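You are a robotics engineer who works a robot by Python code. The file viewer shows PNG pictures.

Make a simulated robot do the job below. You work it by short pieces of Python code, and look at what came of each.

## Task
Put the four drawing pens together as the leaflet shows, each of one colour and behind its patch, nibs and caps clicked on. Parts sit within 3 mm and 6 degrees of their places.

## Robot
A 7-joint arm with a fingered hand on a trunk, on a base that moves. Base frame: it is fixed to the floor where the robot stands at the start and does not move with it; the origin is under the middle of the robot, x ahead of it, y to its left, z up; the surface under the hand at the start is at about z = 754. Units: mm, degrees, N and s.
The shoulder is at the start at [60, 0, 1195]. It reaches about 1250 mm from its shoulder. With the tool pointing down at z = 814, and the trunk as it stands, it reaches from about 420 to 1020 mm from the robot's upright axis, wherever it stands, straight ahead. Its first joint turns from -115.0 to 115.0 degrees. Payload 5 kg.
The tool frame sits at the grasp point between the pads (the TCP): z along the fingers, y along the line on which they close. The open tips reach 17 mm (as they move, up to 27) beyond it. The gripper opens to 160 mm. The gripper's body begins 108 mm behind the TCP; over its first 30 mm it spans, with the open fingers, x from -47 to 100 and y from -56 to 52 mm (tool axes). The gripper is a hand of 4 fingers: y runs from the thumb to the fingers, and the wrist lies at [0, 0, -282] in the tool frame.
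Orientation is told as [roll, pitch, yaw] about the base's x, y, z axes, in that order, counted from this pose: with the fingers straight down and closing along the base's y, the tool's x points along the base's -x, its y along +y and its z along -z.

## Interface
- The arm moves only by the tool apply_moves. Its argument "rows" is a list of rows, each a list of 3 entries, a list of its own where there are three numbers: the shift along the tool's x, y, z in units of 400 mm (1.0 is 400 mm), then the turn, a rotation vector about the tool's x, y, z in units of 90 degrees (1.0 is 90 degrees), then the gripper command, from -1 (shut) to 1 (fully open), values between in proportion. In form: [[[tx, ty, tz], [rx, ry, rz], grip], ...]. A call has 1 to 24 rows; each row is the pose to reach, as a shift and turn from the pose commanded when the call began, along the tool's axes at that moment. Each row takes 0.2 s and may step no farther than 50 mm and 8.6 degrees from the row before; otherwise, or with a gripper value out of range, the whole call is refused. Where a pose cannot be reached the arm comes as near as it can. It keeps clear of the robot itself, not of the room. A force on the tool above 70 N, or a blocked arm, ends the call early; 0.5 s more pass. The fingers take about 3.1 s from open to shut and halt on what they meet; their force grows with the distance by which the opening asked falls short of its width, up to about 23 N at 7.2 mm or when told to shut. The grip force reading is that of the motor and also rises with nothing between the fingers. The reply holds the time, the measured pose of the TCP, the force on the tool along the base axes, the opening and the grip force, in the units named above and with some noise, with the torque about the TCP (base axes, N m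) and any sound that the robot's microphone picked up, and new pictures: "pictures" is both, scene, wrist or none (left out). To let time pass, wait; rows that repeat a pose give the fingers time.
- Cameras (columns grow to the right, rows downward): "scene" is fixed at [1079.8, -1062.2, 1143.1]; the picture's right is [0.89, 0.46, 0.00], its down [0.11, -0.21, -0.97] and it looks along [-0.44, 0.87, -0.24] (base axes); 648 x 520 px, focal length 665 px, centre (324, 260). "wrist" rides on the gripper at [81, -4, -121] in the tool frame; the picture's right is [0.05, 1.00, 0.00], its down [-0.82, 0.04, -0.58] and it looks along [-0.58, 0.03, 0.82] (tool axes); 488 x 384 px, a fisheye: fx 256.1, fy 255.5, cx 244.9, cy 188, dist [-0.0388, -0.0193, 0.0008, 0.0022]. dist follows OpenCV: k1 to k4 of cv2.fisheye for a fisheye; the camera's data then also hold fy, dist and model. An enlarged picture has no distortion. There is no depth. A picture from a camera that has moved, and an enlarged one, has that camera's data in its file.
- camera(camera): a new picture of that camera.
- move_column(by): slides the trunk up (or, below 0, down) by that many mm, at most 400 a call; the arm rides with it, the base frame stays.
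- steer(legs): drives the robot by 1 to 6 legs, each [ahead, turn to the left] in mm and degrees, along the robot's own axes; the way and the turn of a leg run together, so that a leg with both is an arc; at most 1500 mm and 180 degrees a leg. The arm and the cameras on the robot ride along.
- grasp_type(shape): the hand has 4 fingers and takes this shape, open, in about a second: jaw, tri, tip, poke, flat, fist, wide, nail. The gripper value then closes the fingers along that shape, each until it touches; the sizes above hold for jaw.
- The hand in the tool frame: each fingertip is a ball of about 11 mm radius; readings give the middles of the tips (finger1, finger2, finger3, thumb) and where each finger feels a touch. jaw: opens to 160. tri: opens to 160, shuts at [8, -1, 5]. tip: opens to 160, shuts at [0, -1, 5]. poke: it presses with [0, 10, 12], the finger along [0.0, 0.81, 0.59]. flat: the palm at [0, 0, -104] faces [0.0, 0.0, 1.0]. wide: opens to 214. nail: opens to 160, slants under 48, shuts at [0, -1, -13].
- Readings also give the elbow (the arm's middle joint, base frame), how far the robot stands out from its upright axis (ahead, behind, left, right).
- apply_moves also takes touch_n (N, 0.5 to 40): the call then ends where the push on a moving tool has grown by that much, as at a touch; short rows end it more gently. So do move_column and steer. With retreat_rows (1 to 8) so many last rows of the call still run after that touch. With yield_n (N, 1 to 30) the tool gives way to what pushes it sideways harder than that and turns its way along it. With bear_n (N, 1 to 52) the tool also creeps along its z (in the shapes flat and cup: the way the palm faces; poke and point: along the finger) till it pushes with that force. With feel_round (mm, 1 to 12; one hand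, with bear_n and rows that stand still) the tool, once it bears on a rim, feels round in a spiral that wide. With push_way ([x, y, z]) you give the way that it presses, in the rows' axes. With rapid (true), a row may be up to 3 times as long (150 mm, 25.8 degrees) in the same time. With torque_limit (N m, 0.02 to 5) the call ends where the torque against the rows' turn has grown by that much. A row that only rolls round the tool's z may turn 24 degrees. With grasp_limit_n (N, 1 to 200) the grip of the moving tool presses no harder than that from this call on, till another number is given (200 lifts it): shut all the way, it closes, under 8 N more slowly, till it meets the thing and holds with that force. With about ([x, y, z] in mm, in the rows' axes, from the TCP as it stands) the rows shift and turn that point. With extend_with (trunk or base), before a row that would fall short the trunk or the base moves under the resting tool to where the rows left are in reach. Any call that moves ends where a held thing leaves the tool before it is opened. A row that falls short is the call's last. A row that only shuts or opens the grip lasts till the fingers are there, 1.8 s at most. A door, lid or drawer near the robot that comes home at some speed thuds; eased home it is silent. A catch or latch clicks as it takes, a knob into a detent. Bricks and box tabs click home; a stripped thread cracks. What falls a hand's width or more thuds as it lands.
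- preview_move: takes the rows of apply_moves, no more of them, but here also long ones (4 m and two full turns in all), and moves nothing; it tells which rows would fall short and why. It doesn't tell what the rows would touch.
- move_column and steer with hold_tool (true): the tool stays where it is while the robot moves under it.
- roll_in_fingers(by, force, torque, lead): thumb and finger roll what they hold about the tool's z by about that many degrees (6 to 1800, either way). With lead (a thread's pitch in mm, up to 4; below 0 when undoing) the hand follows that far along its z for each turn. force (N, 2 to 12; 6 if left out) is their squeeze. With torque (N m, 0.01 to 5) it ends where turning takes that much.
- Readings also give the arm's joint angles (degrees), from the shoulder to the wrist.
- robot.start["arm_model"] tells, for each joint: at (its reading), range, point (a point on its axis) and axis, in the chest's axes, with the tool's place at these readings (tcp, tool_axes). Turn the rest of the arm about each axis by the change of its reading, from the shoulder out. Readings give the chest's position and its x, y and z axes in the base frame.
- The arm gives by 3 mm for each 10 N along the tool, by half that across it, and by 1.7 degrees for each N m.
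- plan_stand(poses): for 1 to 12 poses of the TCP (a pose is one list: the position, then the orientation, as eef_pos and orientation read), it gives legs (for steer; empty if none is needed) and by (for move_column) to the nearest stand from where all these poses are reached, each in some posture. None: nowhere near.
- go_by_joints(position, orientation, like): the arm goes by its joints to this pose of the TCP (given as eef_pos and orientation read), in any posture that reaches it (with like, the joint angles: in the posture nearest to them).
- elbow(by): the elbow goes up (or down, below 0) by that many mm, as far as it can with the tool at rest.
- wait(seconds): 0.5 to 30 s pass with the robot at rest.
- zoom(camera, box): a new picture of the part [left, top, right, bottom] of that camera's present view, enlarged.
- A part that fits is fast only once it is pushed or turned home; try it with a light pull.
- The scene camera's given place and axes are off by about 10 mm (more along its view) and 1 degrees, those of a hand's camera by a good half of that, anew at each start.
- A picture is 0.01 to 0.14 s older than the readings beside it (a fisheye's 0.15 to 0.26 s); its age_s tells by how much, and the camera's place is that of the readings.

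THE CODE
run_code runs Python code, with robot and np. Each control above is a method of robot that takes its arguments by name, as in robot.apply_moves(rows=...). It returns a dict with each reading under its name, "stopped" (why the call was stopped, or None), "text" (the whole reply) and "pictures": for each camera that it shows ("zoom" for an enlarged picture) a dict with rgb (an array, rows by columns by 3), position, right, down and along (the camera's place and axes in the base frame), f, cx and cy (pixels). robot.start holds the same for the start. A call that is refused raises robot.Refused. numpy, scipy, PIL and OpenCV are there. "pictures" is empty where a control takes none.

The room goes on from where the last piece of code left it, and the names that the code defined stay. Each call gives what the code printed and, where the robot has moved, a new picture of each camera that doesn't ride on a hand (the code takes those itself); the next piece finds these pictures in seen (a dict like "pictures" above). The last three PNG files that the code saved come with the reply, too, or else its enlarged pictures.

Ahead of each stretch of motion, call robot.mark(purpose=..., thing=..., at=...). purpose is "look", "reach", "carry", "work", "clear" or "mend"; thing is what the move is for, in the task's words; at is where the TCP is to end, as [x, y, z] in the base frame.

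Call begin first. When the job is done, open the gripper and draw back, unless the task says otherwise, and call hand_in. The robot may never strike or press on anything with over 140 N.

Request:
begin()

```text
The code runs in /workdir/runs/start0.
time: 0.0
eef_pos: [636.1, -53.9, 1067.3]
orientation: [0.1, 0.0, 0.0]
force: [0.3, 0.2, 0.7]
wrist_torque: [-0.01, 0.01, -0.01]
opening: 160.2
finger_force: 0.1
shape: jaw
fingertips: [[30.0, 89.1, 7.4], [0.1, 90.6, 7.0], [-29.8, 90.0, 7.5], [0.7, -91.6, 4.6]]
joint angles: [25.5, 23.0, 24.4, 113.6, -12.9, 46.0, -83.8]
elbow: [277.0, -82.6, 1639.7]
trunk travel left (down, up): [-550.0, 440.0]
robot x, y, heading: [1.9, -1.6, 0.1]
stands out: [694.0, 310.0, 350.0, 350.0]
chest position: [0.1, 0.6, 1195.5]
chest axes: [[1.0, 0.0, -0.0001], [0.0, 1.0, 0.0], [0.0001, 0.0, 1.0]]
at 0 s; pictures: scene
```

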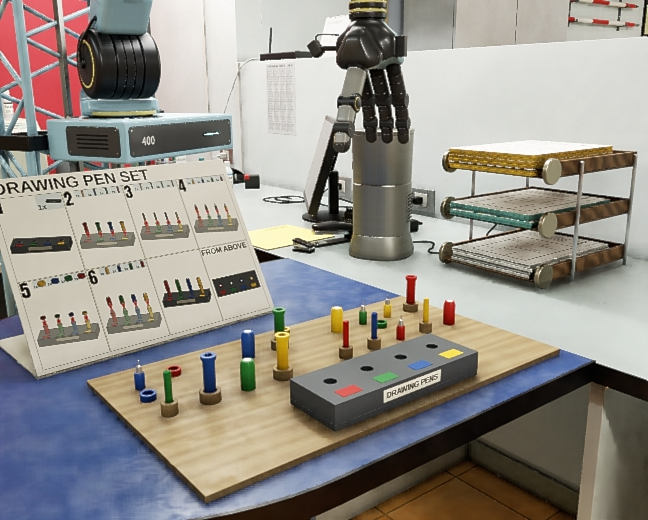

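```python
from PIL import Image
import json
print(robot.start.keys())
print({k:v for k,v in robot.start.items() if k not in('pictures','text')})
def save(p,name): Image.fromarray(p['rgb']).save(name)
r=robot.zoom(camera='scene',box=[0,160,140,280]); save(r['pictures']['zoom'],'a.png'); print(r['text'])
r=robot.zoom(camera='scene',box=[130,160,270,280]); save(r['pictures']['zoom'],'b.png')
r=robot.zoom(camera='scene',box=[10,255,160,380]); save(r['pictures']['zoom'],'c.png')
print({k:v for k,v in r['pictures']['zoom'].items() if k!='rgb'}, r['pictures']['zoom']['rgb'].shape)
```

```text
dict_keys(['stopped', 'text', 'time', 'eef_pos', 'orientation', 'force', 'wrist_torque', 'opening', 'finger_force', 'shape', 'fingertips', 'joint angles', 'elbow', 'trunk travel left (down, up)', 'robot x, y, heading', 'stands out', 'chest position', 'chest axes', 'pictures', 'arm_model'])
{'stopped': None, 'time': 0.0, 'eef_pos': [636.1, -53.9, 1067.3], 'orientation': [0.1, 0.0, 0.0], 'force': [0.3, 0.2, 0.7], 'wrist_torque': [-0.01, 0.01, -0.01], 'opening': 160.2, 'finger_force': 0.1, 'shape': 'jaw', 'fingertips': [[30.0, 89.1, 7.4], [0.1, 90.6, 7.0], [-29.8, 90.0, 7.5], [0.7, -91.6, 4.6]], 'joint angles': [25.5, 23.0, 24.4, 113.6, -12.9, 46.0, -83.8], 'elbow': [277.0, -82.6, 1639.7], 'trunk travel left (down, up)': [-550.0, 440.0], 'robot x, y, heading': [1.9, -1.6, 0.1], 'stands out': [694.0, 310.0, 350.0, 350.0], 'chest position': [0.1, 0.6, 1195.5], 'chest axes': [[1.0, 0.0, -0.0001], [0.0, 1.0, 0.0], [0.0001, 0.0, 1.0]], 'arm_model': {'at': [25.49, 23.02, 24.41, 113.63, -12.92, 45.96, -83.77], 'range': [[-112.0, 112.0], [-18.0, 155.0], [-147.0, 147.0], [2.0, 147.0], [-164.0, 164.0], [-115.0, 115.0], [-172.0, 172.0]], 'point': [[59.9, 0.0, -99.9], [59.9, 0.0, 0.1], [112.8, -25.2, 137.9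], [276.4, -83.5, 444.2], [412.0, -78.3, 372.0], [635.9, -53.7, 154.2], [635.9, -53.6, 84.2]], 'axis': [[0.0001, 0.0, -1.0], [0.4304, 0.9026, 0.0001], [0.3529, -0.1683, 0.9204], [0.0485, 0.9857, 0.1616], [0.7147, 0.0788, -0.695], [-0.1087, 0.9941, 0.0009], [0.0002, 0.0009, -1.0]], 'slides': [False, False, False, False, False, False, False], 'tcp': [635.9, -53.4, -127.5], 'tool_axes': [[-1.0, -0.0001, -0.0002], [-0.0001, 1.0, 0.0009], [0.0002, 0.0009, -1.0]]}}
4.33 times; it has an f, cx and cy of its own
{'position': array([ 1079.8, -1062.2,  1143.1]), 'right': array([0.8905, 0.455 , 0.    ]), 'down': array([ 0.1072, -0.2098, -0.9719]), 'along': array([-0.4422,  0.8654, -0.2356]), 'f': 2766.9, 'cx': 1318.2, 'cy': 20.8, 'age_s': 0.05} (520, 648, 3)
at 0 s; pictures: a.png, b.png, c.png
```

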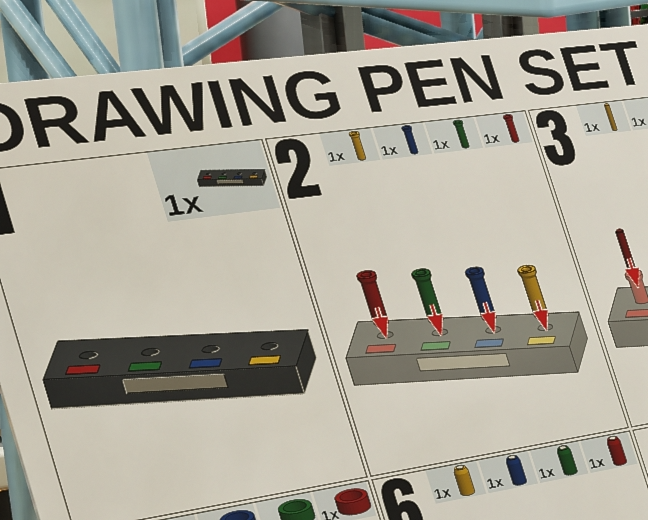

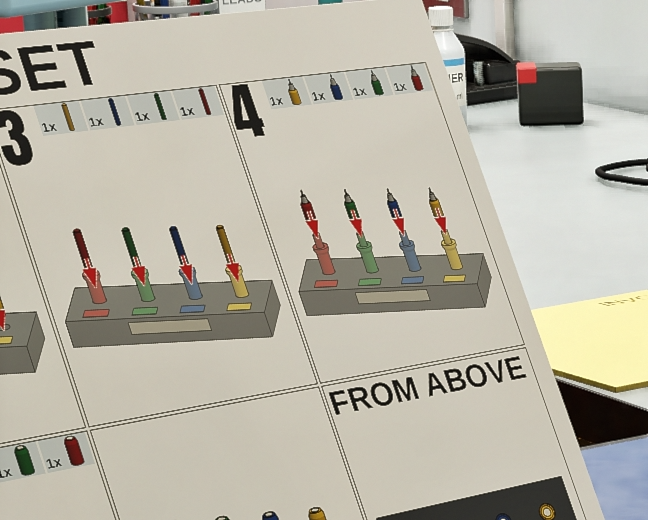

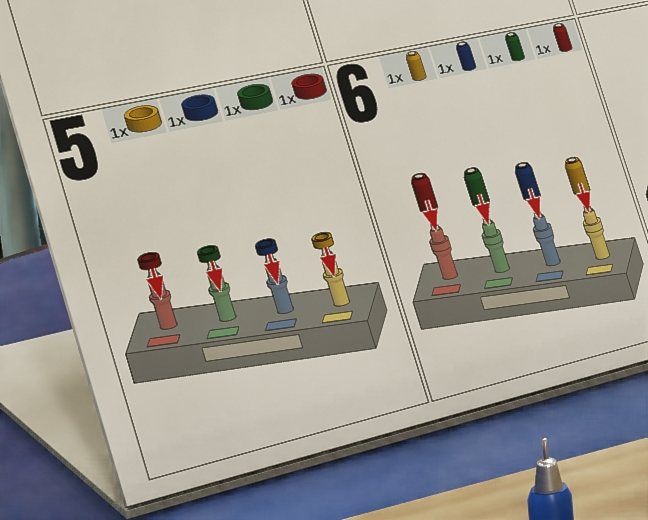

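```python
r=robot.zoom(camera='scene',box=[150,235,270,330]); save(r['pictures']['zoom'],'a.png')
r=robot.zoom(camera='scene',box=[120,300,310,440]); save(r['pictures']['zoom'],'b.png')
r=robot.zoom(camera='scene',box=[300,260,490,410]); save(r['pictures']['zoom'],'c.png')
```

```text
at 0 s; pictures: a.png, b.png, c.png
```

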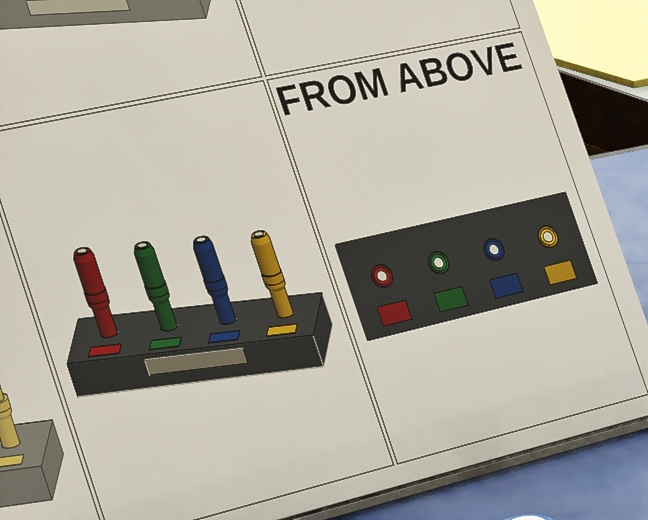

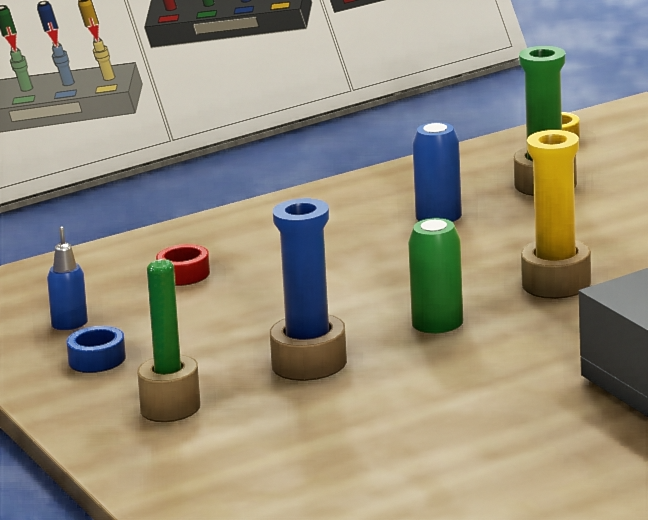

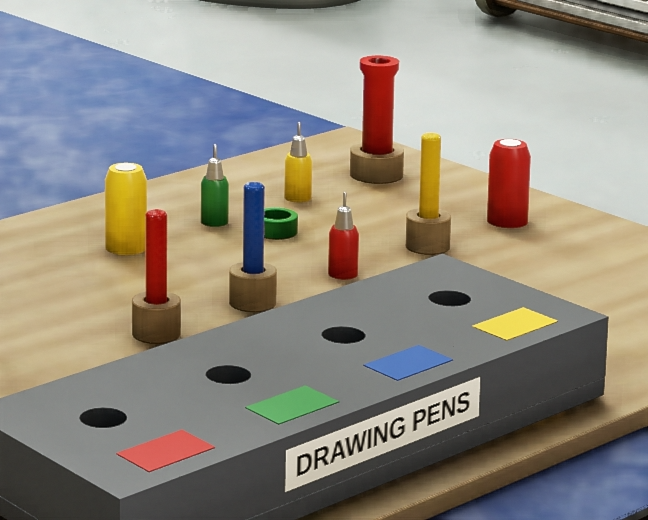

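```python
r=robot.camera(camera='wrist'); save(r['pictures']['wrist'],'a.png'); print(r['text']); print({k:v for k,v in r['pictures']['wrist'].items() if k!='rgb'})
```

```text
taken
{'position': array([ 554.8,  -58. , 1188.1]), 'right': array([-5.170e-02,  9.987e-01,  3.000e-04]), 'down': array([0.8145, 0.0419, 0.5786]), 'along': array([ 0.5779,  0.0301, -0.8155]), 'f': 256.1, 'cx': 244.9, 'cy': 188.0, 'fy': 255.5, 'dist': array([-0.0388, -0.0193,  0.0008,  0.0022]), 'model': 'fisheye', 'age_s': 0.213}
at 0 s; pictures: a.png
```

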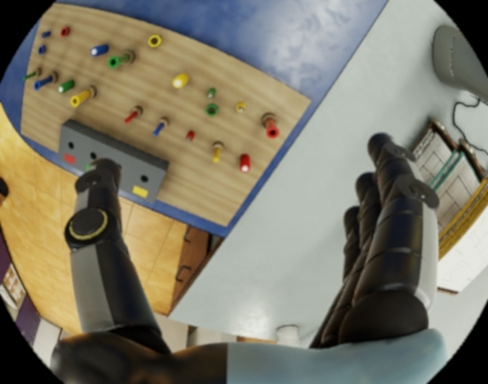

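```python
import cv2
def ray(p,u,v):
    if p.get('model')=='fisheye':
        K=np.array([[p['f'],0,p['cx']],[0,p['fy'],p['cy']],[0,0,1]])
        xy=cv2.fisheye.undistortPoints(np.array([[[u,v]]],float),K,np.array(p['dist'],float))[0,0]
    else:
        xy=[(u-p['cx'])/p['f'],(v-p['cy'])/p.get('fy',p['f'])]
    d=np.array(p['right'])*xy[0]+np.array(p['down'])*xy[1]+np.array(p['along'])
    return np.array(p['position'],float),d/np.linalg.norm(d)
def onz(p,u,v,z):
    o,d=ray(p,u,v); return o+d*(z-o[2])/d[2]
def proj(p,X):
    X=np.atleast_2d(np.array(X,float))-np.array(p['position'])
    c=np.stack([X@np.array(p['right']),X@np.array(p['down']),X@np.array(p['along'])],1)
    if p.get('model')=='fisheye':
        r=np.hypot(c[:,0],c[:,1]); th=np.arctan2(r,c[:,2]); k=p['dist']
        td=th*(1+k[0]*th**2+k[1]*th**4+k[2]*th**6+k[3]*th**8)
        return np.stack([p['f']*td*c[:,0]/r+p['cx'],p['fy']*td*c[:,1]/r+p['cy']],1)
    return np.stack([p['f']*c[:,0]/c[:,2]+p['cx'],p.get('fy',p['f'])*c[:,1]/c[:,2]+p['cy']],1)
def tri(rays):
    A=np.zeros((3,3));b=np.zeros(3)
    for o,d in rays:
        M=np.eye(3)-np.outer(d,d);A+=M;b+=M@o
    X=np.linalg.solve(A,b)
    return X,[float(np.linalg.norm((np.eye(3)-np.outer(d,d))@(X-o))) for o,d in rays]
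def zoom(cam,box):
    return robot.zoom(camera=cam,box=[int(round(b)) for b in box])['pictures']['zoom']
W0=r['pictures']['wrist']
Z1=zoom('wrist',[15,10,175,130]); save(Z1,'a.png')
Z2=zoom('wrist',[150,60,310,190]); save(Z2,'b.png')
Z3=zoom('wrist',[40,95,200,225]); save(Z3,'c.png')
for Z in (Z1,Z2,Z3): print({k:v for k,v in Z.items() if k!='rgb'},Z['rgb'].shape)
```

```text
{'position': array([ 554.8,  -58. , 1188.1]), 'right': array([-5.170e-02,  9.987e-01,  3.000e-04]), 'down': array([0.8145, 0.0419, 0.5786]), 'along': array([ 0.5779,  0.0301, -0.8155]), 'f': 256.0, 'cx': 548.9, 'cy': 548.9, 'age_s': 0.213} (488, 488, 3)
{'position': array([ 554.8,  -58. , 1188.1]), 'right': array([-5.170e-02,  9.987e-01,  3.000e-04]), 'down': array([0.8145, 0.0419, 0.5786]), 'along': array([ 0.5779,  0.0301, -0.8155]), 'f': 670.3, 'cx': 293.4, 'cy': 439.7, 'age_s': 0.213} (488, 488, 3)
{'position': array([ 554.8,  -58. , 1188.1]), 'right': array([-5.170e-02,  9.987e-01,  3.000e-04]), 'down': array([0.8145, 0.0419, 0.5786]), 'along': array([ 0.5779,  0.0301, -0.8155]), 'f': 479.1, 'cx': 573.1, 'cy': 326.1, 'age_s': 0.213} (488, 488, 3)
at 0 s; pictures: a.png, b.png, c.png
```

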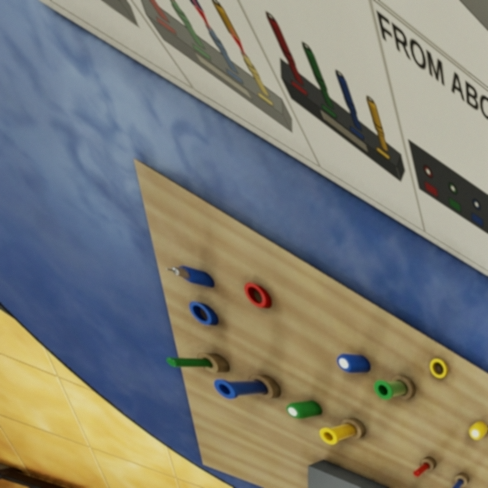

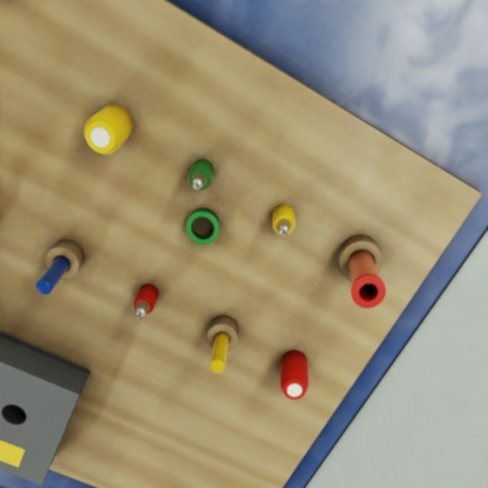

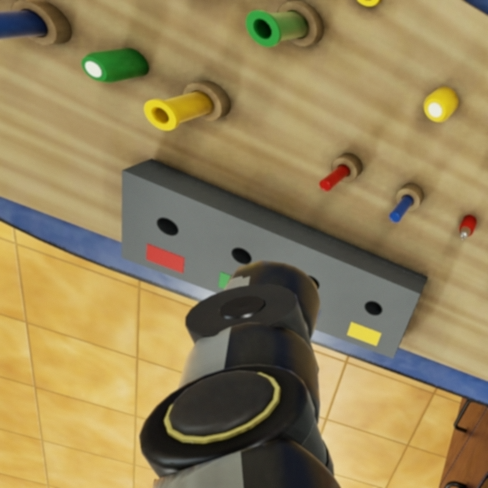

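```python
Sb=zoom('scene',[120,300,310,440]); Sc=zoom('scene',[300,260,490,410])
S0=robot.start['pictures']['scene']
obs={
'nibB':[(Sb,62,228),(Z1,168,269)],
'ringB':[(Sb,96,338),(Z1,201,313)],
'ringR':[(Sb,182,254),(Z1,255,295)],
'carG':[(Sb,160,264),(Z1,170,362)],
'barB':[(Sb,301,208),(Z1,224,389)],
'capB':[(Sb,435,128),(Z1,344,362)],
'capG':[(Sb,433,225),(Z3,93,69)],
'barG':[(Sb,542,53),(Z3,262,29)],
'barY':[(Sb,552,139),(Z3,160,114)],
'capY':[(Sc,126,167),(Z2,100,137)],
'carR':[(Sc,156,212),(Z3,325,185)],
'carB':[(Sc,253,185),(Z2,44,287)],
'nibG':[(Sc,214,145),(Z2,196,187)],
'nibY':[(Sc,299,123),(Z2,283,233)],
'nibR':[(Sc,345,193),(Z2,139,317)],
'ringG':[(Sc,279,215),(Z2,202,227)],
'barR':[(Sc,379,61),(Z2,368,291)],
'carY':[(Sc,431,136),(Z2,217,367)],
'capR':[(Sc,510,143),(Z2,294,390)],
'holeR':[(Sc,103,417),(Z3,167,226)],
'holeG':[(Sc,228,374),(Z3,241,256)],
'holeY':[(Sc,449,298),(Z3,373,308)],
'corner':[(S0,87,381),(Z1,135,159)],
'corner2':[(Sc,350,127),(Z2,481,193)],
}
P={}
for k,o in obs.items():
    X,e=tri([ray(*a) for a in o]); P[k]=X; print(k,X.round(1),np.round(e,1))
```

```text
nibB [ 493.6 -448.7  810.9] [0.3 0.3]
ringB [ 524.9 -469.1  780.9] [1.2 1.2]
ringR [ 505.5 -395.4  782.6] [0.6 0.6]
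carG [ 573.5 -487.5  827. ] [1.6 1.6]
barB [ 596.6 -436.7  834. ] [1.7 1.7]
capB [ 563.3 -298.3  814.9] [1.3 1.3]
capG [ 620.3 -387.   813.6] [1.8 1.8]
barG [ 587.6 -249.5  837.8] [1.2 1.2]
barY [ 642.8 -336.3  835.4] [2.2 2.2]
capY [ 634.5 -151.7  818.9] [2.9 2.9]
carR [ 689.9 -237.4  831.2] [3.3 3.3]
carB [ 713.2 -188.6  832. ] [3.8 3.8]
nibG [ 657.4 -103.2  819.1] [3.5 3.5]
nibY [680.8 -55.3 819.8] [4.9 4.9]
nibR [ 737.1 -140.   816.9] [4.8 4.8]
ringG [ 690.3 -103.7  788.3] [5.1 5.1]
barR [703.9  -7.  842. ] [5.6 5.6]
carY [760.6 -91.8 833.2] [5.3 5.3]
capR [783.9 -43.6 819.1] [6.1 6.1]
holeR [ 740.9 -390.5  808.9] [3.7 3.7]
holeG [ 766.3 -337.5  809.9] [3.8 3.8]
holeY [ 816.2 -231.7  811.2] [5. 5.]
corner [ 412.7 -462.7  771.4] [0.1 0.1]
corner2 [664.1  60.8 783.7] [6.1 6.1]
at 0 s; pictures: 012_zoom.png, 013_zoom.png
```

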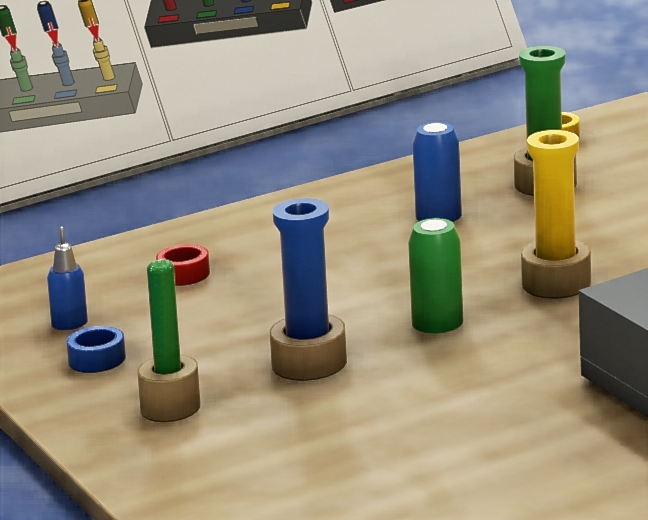

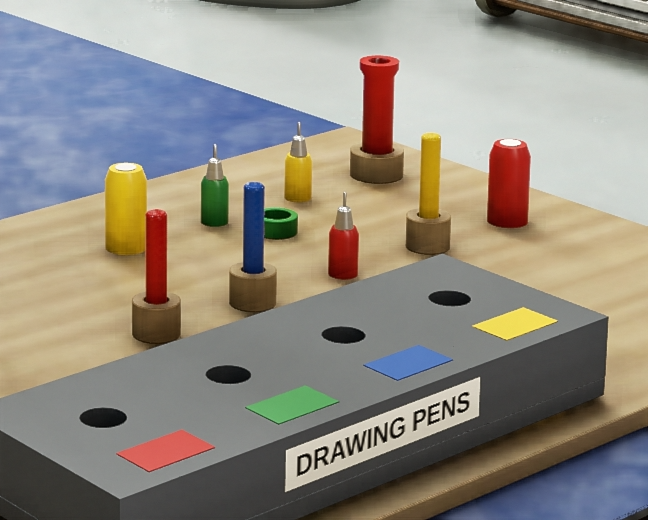

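```python
def zat(cam,base,X,w):
    u,v=proj(base,X)[0]
    H,Wd=base['rgb'].shape[:2]
    h=w*H/Wd if cam=='scene' else w
    return zoom(cam,[max(u-w/2,0),max(v-h/2,0),min(u+w/2,Wd),min(v+h/2,H)])
A=zoom('scene',[125,345,233,431]); save(A,'a.png')
B=zoom('scene',[220,300,328,386]); save(B,'b.png')
C=zoom('scene',[355,265,463,351]); save(C,'c.png')
print(A['f'],B['f'],C['f'])
```

```text
3990.7 3990.7 3990.7
at 0 s; pictures: a.png, b.png, c.png
```

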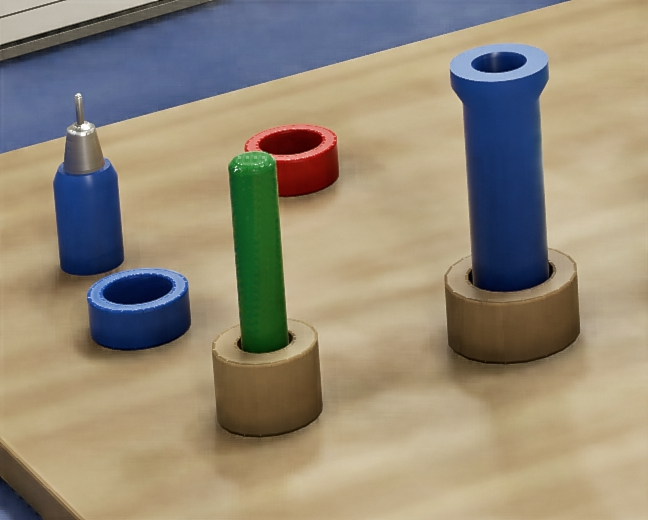

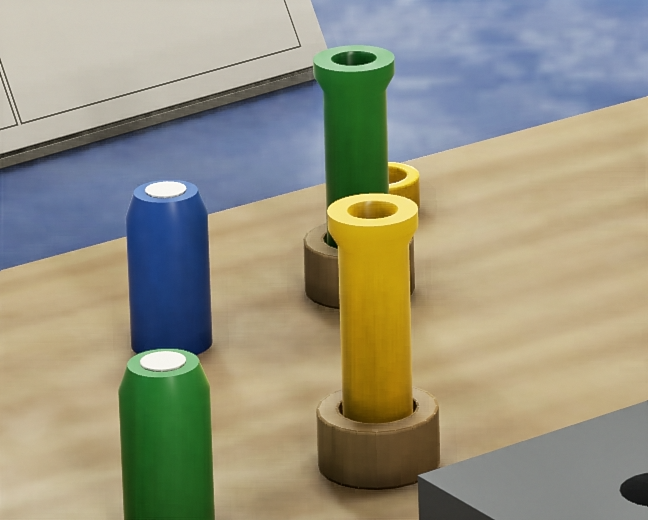

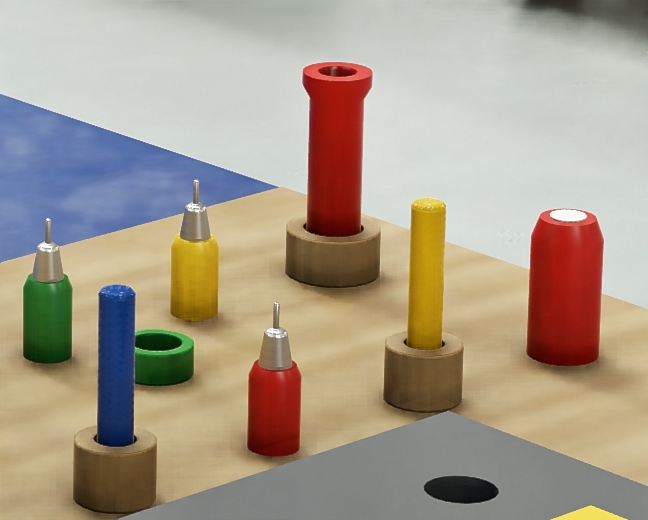

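```python
from scipy import ndimage as ndi
from scipy.optimize import least_squares
from scipy.spatial.transform import Rotation as Rot
from PIL import ImageDraw
R0=np.diag([-1.,1,-1])
def Rof(o): return Rot.from_euler('xyz',o,degrees=True).as_matrix()@R0
CAL={'wrist':np.zeros(6),'scene':np.zeros(6)}   # rotvec (deg) and shift (mm) in the camera's own axes
def corr(p,cal=None):
    c=(cal or CAL)[p['cam']]
    M=np.stack([p['right'],p['down'],p['along']],1).astype(float)
    U,_,Vt=np.linalg.svd(M); M=U@Vt
    M2=M@Rot.from_rotvec(np.radians(c[:3])).as_matrix()
    q=dict(p); q['position']=np.array(p['position'])+M@c[3:6]; q['right'],q['down'],q['along']=M2.T
    return q
def zoom(cam,box):
    p=robot.zoom(camera=cam,box=[int(round(b)) for b in box])['pictures']['zoom']; p['cam']=cam; return p
def cam(c):
    p=robot.camera(camera=c)['pictures'][c]; p['cam']=c; return p
S0=dict(S0); S0['cam']='scene'; W0['cam']='wrist'
def zat(base,X,w=None):
    c=base['cam']; u,v=proj(corr(base),X)[0]
    H,Wd=base['rgb'].shape[:2]
    w=w or (108 if c=='scene' else 64)
    h=w*H/Wd if c=='scene' else w
    u=np.clip(u,w/2,Wd-w/2); v=np.clip(v,h/2,H-h/2)
    return zoom(c,[u-w/2,v-h/2,u+w/2,v+h/2])
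def grads(p,s=1.2):
    key=('g',s)
    if key not in p:
        im=p['rgb'].astype(np.float32)
        p[key]=(ndi.gaussian_filter(im,(s,s,0),order=(0,1,0)),ndi.gaussian_filter(im,(s,s,0),order=(1,0,0)))
    return p[key]
def samp(im,uv):
    sh=uv.shape[:-1]; uv=uv.reshape(-1,2)
    out=np.stack([ndi.map_coordinates(im[...,k],[uv[:,1],uv[:,0]],order=1,mode='constant') for k in range(im.shape[2])],-1)
    return out.reshape(sh+(im.shape[2],))
def gn(p,uv,n,s=1.2):
    gx,gy=grads(p,s)
    return np.linalg.norm(samp(gx,uv)*n[...,0:1]+samp(gy,uv)*n[...,1:2],axis=-1)
TH=np.linspace(0,2*np.pi,72,endpoint=False)
def circ(q,C,r,th=TH):
    f=lambda t: proj(q,np.array(C)+r*np.stack([np.cos(t),np.sin(t),0*t],1))
    uv=f(th); t=f(th+1e-3)-uv; t/=np.linalg.norm(t,axis=1)[:,None]
    return uv,np.stack([t[:,1],-t[:,0]],1)
def fitcirc(p,C,rs,search=6.,th=TH):
    q=corr(p); C=np.array(C,float); rs=list(rs)
    sc=q['f']/((C-q['position'])@q['along'])
    uv,n=[np.concatenate(a) for a in zip(*[circ(q,C,r,th[::2]) for r in rs])]
    if search>0:
        st=max(1.,search*sc/30); g=np.arange(-search*sc,search*sc+.1,st)
        D=np.stack(np.meshgrid(g,g),-1).reshape(-1,1,2)
        s=np.sqrt(gn(p,uv[None]+D,np.broadcast_to(n,(len(D),)+n.shape),2.0)).mean(1)
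        c=proj(q,C)[0]+D[s.argmax(),0]; C=onz(q,c[0],c[1],C[2])
    x=np.array([C[0],C[1]]+rs)
    def model(x): return [np.concatenate(a) for a in zip(*[circ(q,[x[0],x[1],C[2]],r,th) for r in x[2:]])]
    for w in (max(3,.7*sc),max(2.5,.4*sc),2):
        uv,n=model(x); t=np.arange(-w,w+.01,.25)
        G=gn(p,uv[:,None]+n[:,None]*t[None,:,None],np.broadcast_to(n[:,None],(len(n),len(t),2)))
        i=G.argmax(1); ok=(i>0)&(i<len(t)-1)&(G.max(1)>2.5); E=uv+n*t[i][:,None]
        if ok.sum()<10: return None
        res=least_squares(lambda x:((model(x)[0]-E)*n).sum(1)[ok],x,loss='cauchy',f_scale=.6); x=res.x
    C=np.array([x[0],x[1],C[2]])
    return dict(C=C,r=x[2:],uv=proj(q,C)[0],rms=float(np.median(abs(res.fun))),frac=ok.mean(),pts=model(x)[0],p=p,sc=sc)
def tile(fs,name,n=6,sz=160):
    im=Image.new('RGB',(n*sz,((len(fs)+n-1)//n)*sz))
    for i,(k,f) in enumerate(fs):
        if f is None: continue
        c=(f['pts'].max(0)+f['pts'].min(0))/2; h=(f['pts'].max(0)-f['pts'].min(0)).max()*.75
        a=Image.fromarray(f['p']['rgb']).transform((sz,sz),Image.EXTENT,(c[0]-h+.5,c[1]-h+.5,c[0]+h+.5,c[1]+h+.5),Image.BICUBIC)
        d=ImageDraw.Draw(a)
        for u in (f['pts'][::2]-c+h)*sz/(2*h): d.point(tuple(u),fill=(255,0,255)); d.point((u[0]+1,u[1]),fill=(255,0,255))
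        d.text((2,2),k,fill=(255,255,255)); im.paste(a,((i%n)*sz,(i//n)*sz))
    im.save(name)
RAD={'cap':[5.0],'bar':[10.,5.5],'rin':[10.3,7.4],'hol':[8.5]}
P['holeB']=(P['holeG']+P['holeY'])/2
OBS=[]
fs=[];fw=[]
# seed each camera from the earlier picks
for k in P:
    if k[:3] not in RAD: continue
    if k in obs:
        Cs=onz(*obs[k][0],P[k][2]); Cw=onz(*obs[k][1],P[k][2])
    else: Cs=onz(Sc,343,334,P[k][2]); Cw=None
    f=fitcirc(zat(S0,Cs),Cs,RAD[k[:3]],2); fs.append((k,f))
    g=None
    if Cw is not None:
        g=fitcirc(zat(W0,Cw,40),Cw,RAD[k[:3]],2); fw.append((k,g))
    print(k,[ (a['r'].round(2),round(a['rms'],2),round(a['frac'],2),round(a['sc'],1)) for a in (f,g) if a])
tile(fs,'a.png'); tile(fw,'b.png')
```

```text
ringB [(array([10.34,  7.29]), 0.27, np.float64(0.99), np.float64(4.7)), (array([10.21,  6.61]), 0.25, np.float64(0.92), np.float64(1.1))]
ringR [(array([10.36,  7.29]), 0.25, np.float64(0.97), np.float64(4.3)), (array([10.12,  6.73]), 0.25, np.float64(0.94), np.float64(1.2))]
barB [(array([10.25,  5.67]), 0.27, np.float64(0.99), np.float64(4.8)), (array([9.88, 5.39]), 0.24, np.float64(0.97), np.float64(2.4))]
capB [(array([5.06]), 0.49, np.float64(1.0), np.float64(4.1)), (array([4.87]), 0.25, np.float64(1.0), np.float64(4.0))]
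capG [(array([4.98]), 0.26, np.float64(0.83), np.float64(4.6)), (array([4.92]), 0.23, np.float64(1.0), np.float64(3.1))]
barG [(array([10.24,  5.62]), 0.27, np.float64(1.0), np.float64(4.0)), (array([9.72, 5.42]), 0.25, np.float64(0.98), np.float64(5.1))]
barY [(array([10.3 ,  5.64]), 0.29, np.float64(1.0), np.float64(4.5)), (array([9.89, 5.45]), 0.25, np.float64(0.91), np.float64(4.0))]
capY [(array([5.8]), 0.29, np.float64(0.82), np.float64(3.7)), (array([4.75]), 0.04, np.float64(1.0), np.float64(5.3))]
ringG [(array([10.58,  7.18]), 0.25, np.float64(0.81), np.float64(3.7)), (array([9.92, 6.9 ]), 0.24, np.float64(1.0), np.float64(4.5))]
barR [(array([10.26,  5.56]), 0.26, np.float64(0.97), np.float64(3.4)), (array([9.5 , 5.26]), 0.22, np.float64(0.94), np.float64(5.0))]
capR [(array([5.04]), 0.22, np.float64(1.0), np.float64(3.6)), (array([4.82]), 0.23, np.float64(1.0), np.float64(4.2))]
holeR [(array([8.52]), 0.26, np.float64(1.0), np.float64(4.9)), (array([8.24]), 0.24, np.float64(1.0), np.float64(3.7))]
holeG [(array([8.52]), 0.28, np.float64(1.0), np.float64(4.7)), (array([8.23]), 0.23, np.float64(1.0), np.float64(4.3))]
holeY [(array([8.52]), 0.24, np.float64(1.0), np.float64(4.3)), (array([8.17]), 0.01, np.float64(1.0), np.float64(4.0))]
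holeB [(array([8.52]), 0.25, np.float64(1.0), np.float64(4.5))]
at 0 s; pictures: a.png, b.png
```

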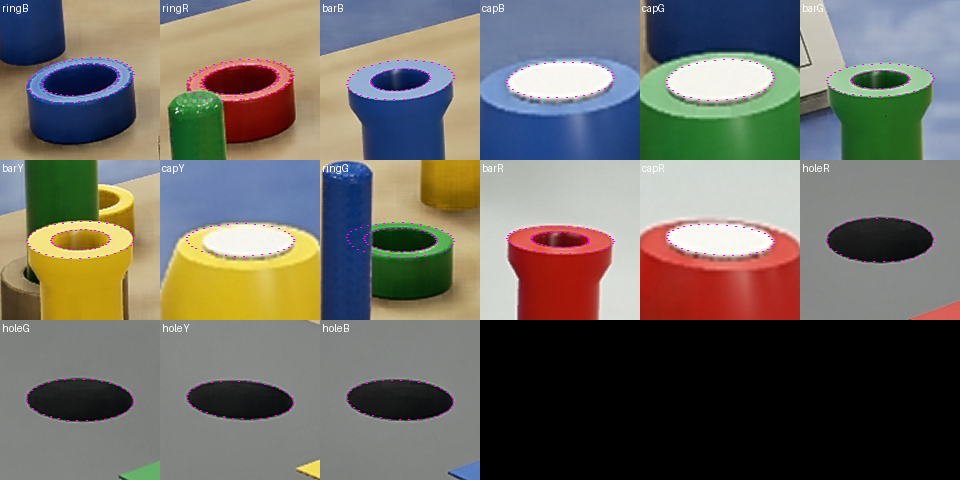

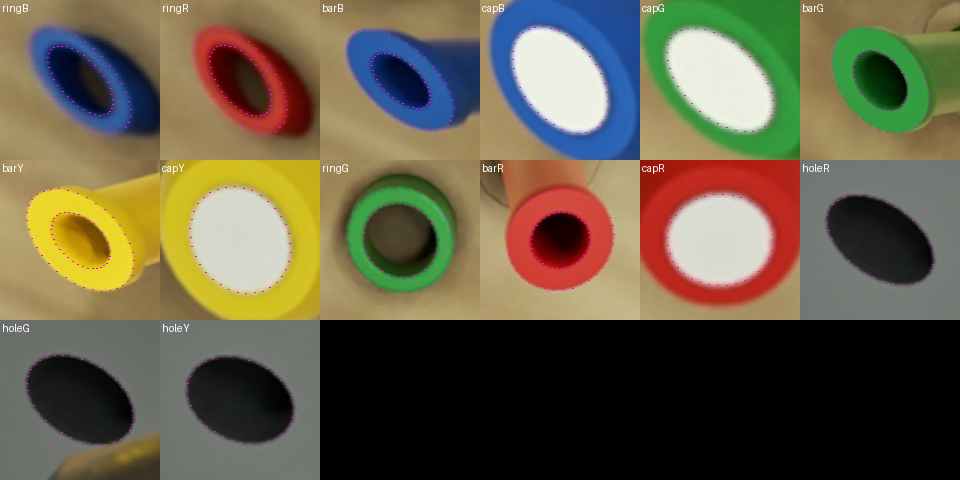

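```python
OBS=[]
def addobs(k,f,tag):
    p=f['p']; q={a:p[a] for a in('position','right','down','along','f','cx','cy','cam')}
    OBS.append(dict(k=k,p=q,uv=f['uv'].copy(),rpx=f['r'][0]*f['sc'],tag=tag))
for k,f in fs:
    if k not in('capY','ringG'): addobs(k,f,'S')
for k,f in fw: addobs(k,f,'W0')
robot.mark(purpose='reach',thing='red barrel',at=[704,-7,815])
r=robot.grasp_type(shape='tip'); print(r['text'])
W=cam('wrist'); save(W,'a.png')
Z=zoom('scene',[290,20,470,165]); save(Z,'b.png')
```

```text
time: 0.9
eef_pos: [636.1, -54.0, 1067.3]
orientation: [0.1, 0.0, 0.0]
force: [0.5, 0.3, 0.0]
wrist_torque: [0.01, 0.03, 0.0]
opening: 160.2
finger_force: 0.0
shape: tip
fingertips: [[30.0, 118.6, -9.4], [0.1, 90.6, 7.0], [-29.9, 118.4, -9.9], [0.7, -92.8, 3.6]]
joint angles: [25.5, 23.0, 24.4, 113.6, -12.9, 46.0, -83.8]
elbow: [275.7, -84.2, 1638.9]
trunk travel left (down, up): [-550.0, 440.0]
robot x, y, heading: [1.9, -1.6, 0.1]
stands out: [694.0, 310.0, 350.0, 350.0]
chest position: [0.1, 0.6, 1195.5]
chest axes: [[1.0, 0.0, -0.0001], [0.0, 1.0, 0.0], [0.0001, 0.0, 1.0]]
at 1 s; pictures: scene, a.png, b.png
```

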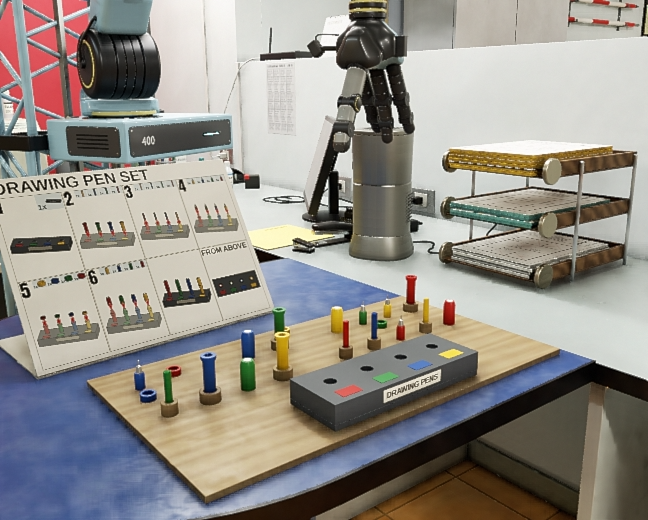

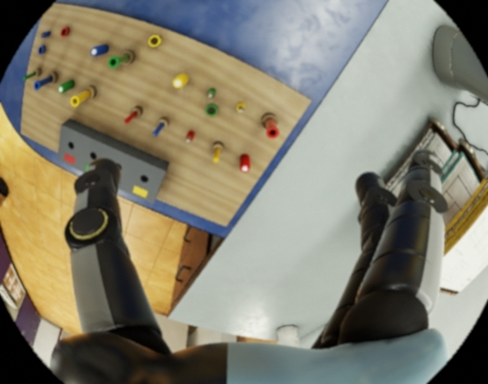

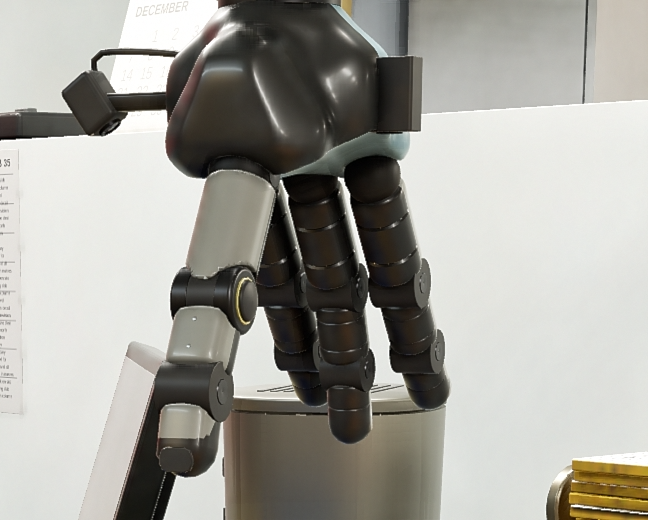

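```python
def BA(verbose=True,extra=None):
    ks=sorted({o['k'] for o in OBS}); types=sorted({k[:3] for k in ks})
    tags=sorted({o['tag'] for o in OBS if o['p']['cam']=='wrist'})
    RT={'cap':5.,'bar':10.25,'rin':10.3,'hol':8.5}
    x0=np.concatenate([CAL['wrist'],CAL['scene'],np.concatenate([P[k] for k in ks]),[np.mean([P[k][2] for k in ks if k[:3]==t]) for t in types],[RT.get(t,8) for t in types],np.zeros(6*len(tags))])
    n=12+3*len(ks); m=len(types)
    def res(x,show=False):
        X={k:x[12+3*i:15+3*i] for i,k in enumerate(ks)}; out=[]
        for o in OBS:
            cal={'wrist':x[:6].copy(),'scene':x[6:12]}
            if o['tag'] in tags: j=n+2*m+6*tags.index(o['tag']); cal['wrist']+=x[j:j+6]
            q=corr(o['p'],cal); d=(X[o['k']]-q['position'])@q['along']; sc=q['f']/d
            e=(proj(q,X[o['k']])[0]-o['uv'])/sc
            s=.08+.35/sc
            er=o['rpx']/sc-x[n+m+types.index(o['k'][:3])]
            out+=list(e/s)+[er/(s*(3 if o['k'][:3]=='rin' else .8))]
            if show and (abs(e).max()>.35): print('  ',o['k'],o['tag'],e.round(2),round(er,2))
        out+=[(X[k][2]-x[n+types.index(k[:3])])/.1 for k in ks]
        out+=list(x[:3]/.5)+list(x[3:6]/4)+list(x[6:9]/1.)+list(x[9:12]/[8,8,14])
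        out+=list((x[n+2*m:].reshape(-1,6)/[.04,.04,.04,.2,.2,.2]).ravel())
        H=[X['hole'+c] for c in 'RGBY']; out+=list((H[0]-2*H[1]+H[2])/.05)+list((H[1]-2*H[2]+H[3])/.05)
        if extra: out+=list(extra({'wrist':x[:6],'scene':x[6:12]}))
        return np.array(out)
    s=least_squares(res,x0,loss='soft_l1',f_scale=2); x=s.x
    sd=np.sqrt(np.diag(np.linalg.inv(s.jac.T@s.jac)))
    CAL['wrist']=x[:6].copy();CAL['scene']=x[6:12].copy()
    for i,k in enumerate(ks): P[k]=x[12+3*i:15+3*i].copy()
    if verbose:
        res(x,True); print('cost',s.cost,len(s.fun)); print('wrist',x[:6].round(2),sd[:6].round(2)); print('scene',x[6:12].round(2),sd[6:12].round(2))
        print(types,x[n:n+m].round(1),sd[n:n+m].round(1),x[n+m:n+2*m].round(2))
        for i,k in enumerate(ks): print(k,P[k].round(1),sd[12+3*i:15+3*i].round(1))
    return x
BA()
for k in obs:
    if k[:3] not in RAD or k=='ringY':
        rr=[]
        for p,u,v in obs[k]:
            p['cam']='scene' if p['rgb'].shape[1]==648 else 'wrist'; rr.append(ray(corr(p),u,v))
        X,e=tri(rr); P[k]=X; print(k,X.round(1),np.round(e,1))
```

```text
cost 3.765091612443592 120
wrist [0.13 0.62 0.05 0.27 0.42 0.53] [0.13 0.22 0.27 3.97 3.78 3.72]
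scene [-1.02  0.07  0.49 -2.86 -0.74 -0.29] [ 0.08  0.32  0.11  6.39  4.78 12.84]
['bar', 'cap', 'hol', 'rin'] [821.7 800.4 795.9 769.1] [5.4 5.6 5.6 5.9] [10.2   5.02  8.49 10.38]
barB [ 598.1 -442.7  821.6] [3.9 5.3 5.4]
barG [ 588.3 -253.7  821.6] [3.7 4.1 5.4]
barR [706.7  -2.  821.7] [4.2 4.2 5.4]
barY [ 645.5 -342.1  821.7] [3.8 4.5 5.4]
capB [ 564.6 -304.1  800.4] [3.8 4.3 5.6]
capG [ 621.9 -392.5  800.4] [3.8 4.9 5.6]
capR [787.6 -40.  800.4] [4.6 4.1 5.6]
capY [ 635.7 -153.1  800.4] [3.8 3.8 5.6]
holeB [ 794.5 -287.1  795.9] [4.4 4.3 5.6]
holeG [ 769.1 -341.   795.9] [4.3 4.6 5.6]
holeR [ 743.8 -395.   795.9] [4.2 5.  5.6]
holeY [ 819.9 -233.1  795.9] [4.6 4.1 5.6]
ringB [ 525.1 -475.3  769.1] [4.1 5.6 5.9]
ringG [ 691.8 -102.8  769.1] [4.  3.9 5.9]
ringR [ 505.  -400.7  769.1] [4.  5.  5.9]
nibB [ 493.6 -454.4  798.8] [0.3 0.3]
carG [ 574.7 -493.5  815.8] [0.2 0.2]
carR [ 692.5 -241.   815.4] [0.1 0.1]
carB [ 716.2 -190.8  815.3] [0.1 0.1]
nibG [ 659.  -102.6  799.4] [0.1 0.1]
nibY [682.7 -52.5 799.3] [0.5 0.5]
nibR [ 740.2 -140.3  799.1] [0.1 0.1]
carY [764.1 -90.5 815.2] [0.2 0.2]
corner [ 411.2 -468.   758.9] [0.1 0.1]
corner2 [664.6  70.3 759. ] [0.9 0.9]
at 1 s; pictures: none, as the robot has not moved
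```

```python
q=corr(S0)
bl=onz(q,38,378,753); br=onz(q,273,316,753); print('leaflet bottom',bl.round(),br.round())
e=(br-bl)/np.linalg.norm(br-bl); o,d=ray(q,226,162); t=((br-o)@e)/(d@e); print('leaflet top right',(o+t*d).round())
print('can',onz(q,381,258,753).round(),'tray',onz(q,546,292,753).round(),onz(q,442,266,753).round())
for uv in [(290,379),(333,404),(479,349),(430,335)]: print('stand',onz(q,*uv,796).round())
Z1['cam']='wrist'
C=onz(corr(Z1),438,368,769.1); f=fitcirc(zat(W,C,40),C,RAD['rin'],2); P['ringY']=f['C']; print(f['C'],f['r'])
import matplotlib; matplotlib.use('Agg'); import matplotlib.pyplot as plt
fig,ax=plt.subplots(figsize=(8,9))
for k,X in P.items():
    ax.add_patch(plt.Circle(X[:2],10,color={'R':'r','G':'g','B':'b','Y':'y'}.get(k[-1],'k'))); ax.text(X[0]+10,X[1],k)
ax.plot([bl[0],br[0]],[bl[1],br[1]]); ax.set_aspect('equal'); ax.set_xlim(300,950); ax.set_ylim(-600,120); ax.grid(); fig.savefig('a.png')
```

```text
leaflet bottom [ 331. -482.  753.] [ 493. -117.  753.]
leaflet top right [ 369.  -62. 1012.]
can [511. 342. 753.] tray [901. 233. 753.] [661. 334. 753.]
stand [ 697. -411.  796.]
stand [ 773. -448.  796.]
stand [ 881. -215.  796.]
stand [ 804. -194.  796.]
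[ 564.00036918 -201.32217266  769.1       ] [10.43451159  7.14701409]
Traceback (most recent call last):
  File "code10", line 9, in <module>
    import matplotlib; matplotlib.use('Agg'); import matplotlib.pyplot as plt
    ^^^^^^^^^^^^^^^^^
ModuleNotFoundError: No module named 'matplotlib'
at 1 s; pictures: 050_zoom.png
```

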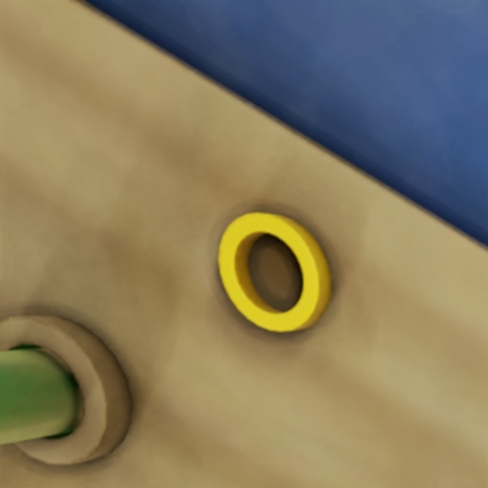

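```python
ZB=759.
def hand_pts(w):
    segs=[]
    for s,z in((1,6),(-1,4)):
        y=w/2+11
        ch=[(0,s*y,z),(0,s*(y+16),z-25),(0,s*(y*.6+42),-55),(0,s*42,-104)]
        segs+=[(ch[0],ch[1],11,14),(ch[1],ch[2],15,18),(ch[2],ch[3],18,18)]
    for x in(30,-30): segs+=[((x,118.5,-9.6),(x,100,-35),11,15),((x,100,-35),(x,42,-104),17,17)]
    segs+=[((0,0,-140),(90,0,-130),40,22)]
    out=[]
    for a,b,r0,r1 in segs:
        for t in np.linspace(0,1,8): out.append(list(np.array(a)*(1-t)+np.array(b)*t)+[r0*(1-t)+r1*t])
    return np.array(out)
SIZE={'bar':(10.3,821.7),'car':(4.6,815.5),'nib':(7,799.3),'rin':(10.4,769.1),'cap':(10,800.4)}
eu=(P['holeY']-P['holeR']); eu/=np.linalg.norm(eu); ev=np.array([eu[1],-eu[0],0]); HC=(P['holeY']+P['holeR'])/2
LN=np.array([.914,-.406,0])*.887+np.array([0,0,.461])
def clearance(p,yaw,w,gone,pens,skip=None):
    H=hand_pts(w); X=H[:,:3]@Rof([0,0,yaw]).T+p; r=H[:,3]; best=[]
    def cyl(c,R,top): return (np.hypot(np.maximum(np.hypot(X[:,0]-c[0],X[:,1]-c[1])-R,0),np.maximum(X[:,2]-top,0))-r).min()
    for k,c in P.items():
        if k[:3] in SIZE and k!=skip:
            if k not in gone: best.append((cyl(c,*SIZE[k[:3]]),k))
            if k[:3] in('bar','car'): best.append((cyl(c,14 if k[:3]=='bar' else 10.5,776),k+' socket'))
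    for c,top in pens.items():
        if 'hole'+c!=skip: best.append((cyl(P['hole'+c],10.3,top),'pen'+c))
    u=(X-HC)@eu; v=(X-HC)@ev
    best.append(((np.linalg.norm([np.maximum(abs(u)-125,0),np.maximum(abs(v-8)-44,0),np.maximum(X[:,2]-796,0)],axis=0)-r).min(),'stand'))
    best.append((((X-bl)@LN-r).min(),'leaflet'))
    return min(best)
GZ={'bar':813,'car':814,'nib':778,'rin':775.5,'cap':790}; WID={'bar':20.5,'car':9,'nib':14,'rin':20.8,'cap':20}
TOP={'bar':838,'car':852,'nib':880,'rin':880,'cap':890}
gone=set(); pens={}
yaws=list(range(-170,31,10)); print(' '*6,' '.join('%4d'%y for y in yaws))
for t in ['bar','car','nib','ring','cap']:
    for c in 'RYBG':
        k=t+c
        print('%-6s'%k,' '.join('%4.0f'%clearance(np.array([*P[k][:2],GZ[t[:3]]]),y,WID[t[:3]]+14,gone,pens,k)[0] for y in yaws))
        gone.add(k); pens[c]=TOP[t[:3]]
```

```text
-170 -160 -150 -140 -130 -120 -110 -100  -90  -80  -70  -60  -50  -40  -30  -20  -10    0   10   20   30
barR      9    3   13    8    3   14   24   21   25   29   24   20   16   13   11   11   13   16   20   25   29
barY     16   21    4  -12  -13    3   -9  -13   -1   15   16   16   10   -2    7    8   -2    9    0   -5    6
barB     16   21   26   31   35   40   28   17   11   13   16   10   11    6    3    3    6   11   16   17   14
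barG     16   17   14   22   35   29   14    4    8    7    3    9    6   10    8    8   10   13   17   21   26
carR      5  -12   -6   -4  -13   -4   -2  -13   -7   -4  -12    4   13    9    7    7    9   13   16   13   17
carY     10   18   12   11   19   30   38   34   30   26   22   19   16   13   12   12   13   16   19   22   26
carB      7  -11  -10   -5  -17   -9    1  -16  -14    3   19   22   19   16   15   15   17   17   19   15   17
carG     32   34   36   37   36   35   34   35   36   32   26   30   16   12   15   15   12   16   30   32   35
nibR    -12  -12  -12  -12  -12  -12  -12    2   17   23   17   10   -5  -13   -2   -3  -13   -4   -4  -10    2
nibY      3    4    4   10   13   13   -2  -13   -5    1  -13   -7    2   -4   -8   -8   -4    3    4    5    7
nibB      6    2   -2   -5   -7   -7   -6   -3    1   -0    1    5   -1   10    9    7    6    7    7    3   -1
nibG      6    2    5    4   -0   -4   -7   -8   -8   -8   -7   -4   -0   -7  -11  -11   -7   -1    7   13    9
ringR     8   -2   -0    5   -2    2   -6  -13   -0   -4  -13   -2  -13   -9    4  -13  -11    5   21   21   15
ringY    -9  -11   -2   -0    4   -2    9    2   -1   -2   -4    3    1   -4    0   11   10    5    1   -1   -9
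ringB    24   18   12    6    1   -3   -4   -3    1    6   -7  -11    9  -10   -8    9   25   29   24   18   12
ringG     1    2   10    5   17    9    6   16    8   -8  -13    1   -6  -13   -2    0    9    2    1   11   24
capR     16   13   22   30   34   32   32   34   30   26   21   17   13   10    9    9   10   13   17   21   26
capY     16   14   19   15   14   20   25   22   22   15   18   20   15   20   32   32   28   34   48   47   38
capB     -1   -6    5   -1   -6    5   20   19   23   15   17   13    9    6    5    5    6    9   13   17   22
capG     13   17   22   24    5   -7  -12  -10   -7  -12   -9   -7   -7    5    5    5    6    9   13   16   14
at 1 s; pictures: none, as the robot has not moved
```

```python
CMD={'p':np.array([636.1,-53.9,1067.3]),'R':Rof([0,0,0]),'g':1.0}
LAST={}
def G(w): return float(np.clip(w/80-1,-1,1))
def brief(r):
    return dict(t=r['time'],p=r['eef_pos'],o=r['orientation'],F=r['force'],T=r['wrist_torque'],open=r['opening'],ff=r['finger_force'],tips=[r['fingertips'][1],r['fingertips'][3]],stop=r['stopped'],**{k:v for k,v in r.items() if k not in KNOWN})
KNOWN=set(robot.start.keys())
def torows(poses):
    rows=[]
    for p,R,g in poses:
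        rows.append([list(map(float,CMD['R'].T@(np.array(p)-CMD['p'])/400)),list(map(float,Rot.from_matrix(CMD['R'].T@R).as_rotvec(degrees=True)/90)),float(g)])
    return rows
def run(poses,show=True,**kw):
    r=robot.apply_moves(rows=torows(poses),**kw); LAST.clear(); LAST.update(r)
    CMD['g']=poses[-1][2]
    if r['stopped'] or 'bear_n' in kw or 'yield_n' in kw: CMD['p']=np.array(r['eef_pos']); CMD['R']=Rof(r['orientation'])
    else: CMD['p']=np.array(poses[-1][0],float); CMD['R']=poses[-1][1]
    if show: print(brief(r))
    return r
def rounded(pts,rad):
    pts=[np.array(p,float) for p in pts]; out=[pts[0]]
    for a,b,c in zip(pts,pts[1:],pts[2:]):
        la,lc=np.linalg.norm(a-b),np.linalg.norm(c-b)
        ra,rc=min(rad,la*.5),min(rad,lc*.5)
        A=b+(a-b)/la*ra; C=b+(c-b)/lc*rc
        out+=[(1-t)**2*A+2*t*(1-t)*b+t*t*C for t in np.linspace(0,1,15)]
    out.append(pts[-1]); out=np.array(out)
    s=np.r_[0,np.cumsum(np.linalg.norm(np.diff(out,axis=0),axis=1))]
    return out,s
def plan(pts,R=None,g=None,rad=40,v=32,w=7.5,turn=(0,1),gfrom=0,nmin=2):
    R=CMD['R'] if R is None else R; g=CMD['g'] if g is None else g
    path,s=rounded([CMD['p']]+list(pts),rad); rv=Rot.from_matrix(CMD['R'].T@R).as_rotvec()
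    for n in range(nmin,25):
        t=np.arange(1,n+1)/n; a=.25
        u=np.where(t<a,t*t/(2*a),np.where(t>1-a,1-a-(1-t)**2/(2*a),t-a/2))/(1-a)
        f=np.clip((u-turn[0])/(turn[1]-turn[0]),0,1)
        if np.diff(np.r_[0,u]).max()*s[-1]<=v and np.diff(np.r_[0,f]).max()*np.degrees(np.linalg.norm(rv))<=w: break
    return [(np.array([np.interp(ui*s[-1],s,path[:,j]) for j in range(3)]),CMD['R']@Rot.from_rotvec(rv*fi).as_matrix(),g if ui>=gfrom else CMD['g']) for ui,fi in zip(u,f)]
def Y(yaw): return Rof([0,0,yaw])
ps=plan([[P['barR'][0],P['barR'][1],868]],Y(-100),G(36))
print(len(ps),robot.preview_move(rows=torows(ps))['text'])
robot.mark(purpose='reach',thing='red barrel',at=[707,-2,813])
r=run(ps); print(r['text'])
W=cam('wrist'); save(W,'a.png')
S=cam('scene'); save(zat(S,np.array(r['eef_pos'])+[0,0,10],150),'b.png')
```

```text
18 every row is in reach
fingertips at the last pose, as now bent (base frame): [[828.0, 8.0, 877.0], [795.0, -17.0, 861.0], [818.0, -51.0, 877.0], [615.0, 15.0, 864.0]]
{'t': 4.9, 'p': [706.0, -1.1, 867.3], 'o': [-0.3, 0.3, -100.0], 'F': [0.0, 0.0, 0.6], 'T': [0.02, -0.01, 0.0], 'open': 35.2, 'ff': 0.0, 'tips': [[0.3, 27.8, 5.8], [0.1, -30.1, 3.4]], 'stop': None, "joints allow a turn about the tool's z of": [210.0, -230.0]}
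time: 4.9
eef_pos: [706.0, -1.1, 867.3]
orientation: [-0.3, 0.3, -100.0]
force: [0.0, 0.0, 0.6]
wrist_torque: [0.02, -0.01, 0.0]
opening: 35.2
finger_force: 0.0
shape: tip
fingertips: [[30.5, 125.2, -15.1], [0.3, 27.8, 5.8], [-30.4, 125.6, -15.1], [0.1, -30.1, 3.4]]
joint angles: [-2.3, 43.9, -3.2, 105.7, 4.8, 30.7, 5.7]
elbow: [437.6, 12.4, 1524.0]
joints allow a turn about the tool's z of: [210.0, -230.0]
trunk travel left (down, up): [-550.0, 440.0]
robot x, y, heading: [1.9, -1.6, 0.1]
stands out: [852.0, 310.0, 350.0, 350.0]
chest position: [0.2, 0.7, 1195.5]
chest axes: [[1.0, 0.0, -0.0002], [0.0, 1.0, -0.0001], [0.0002, 0.0001, 1.0]]
at 5 s; pictures: scene, a.png, b.png
```

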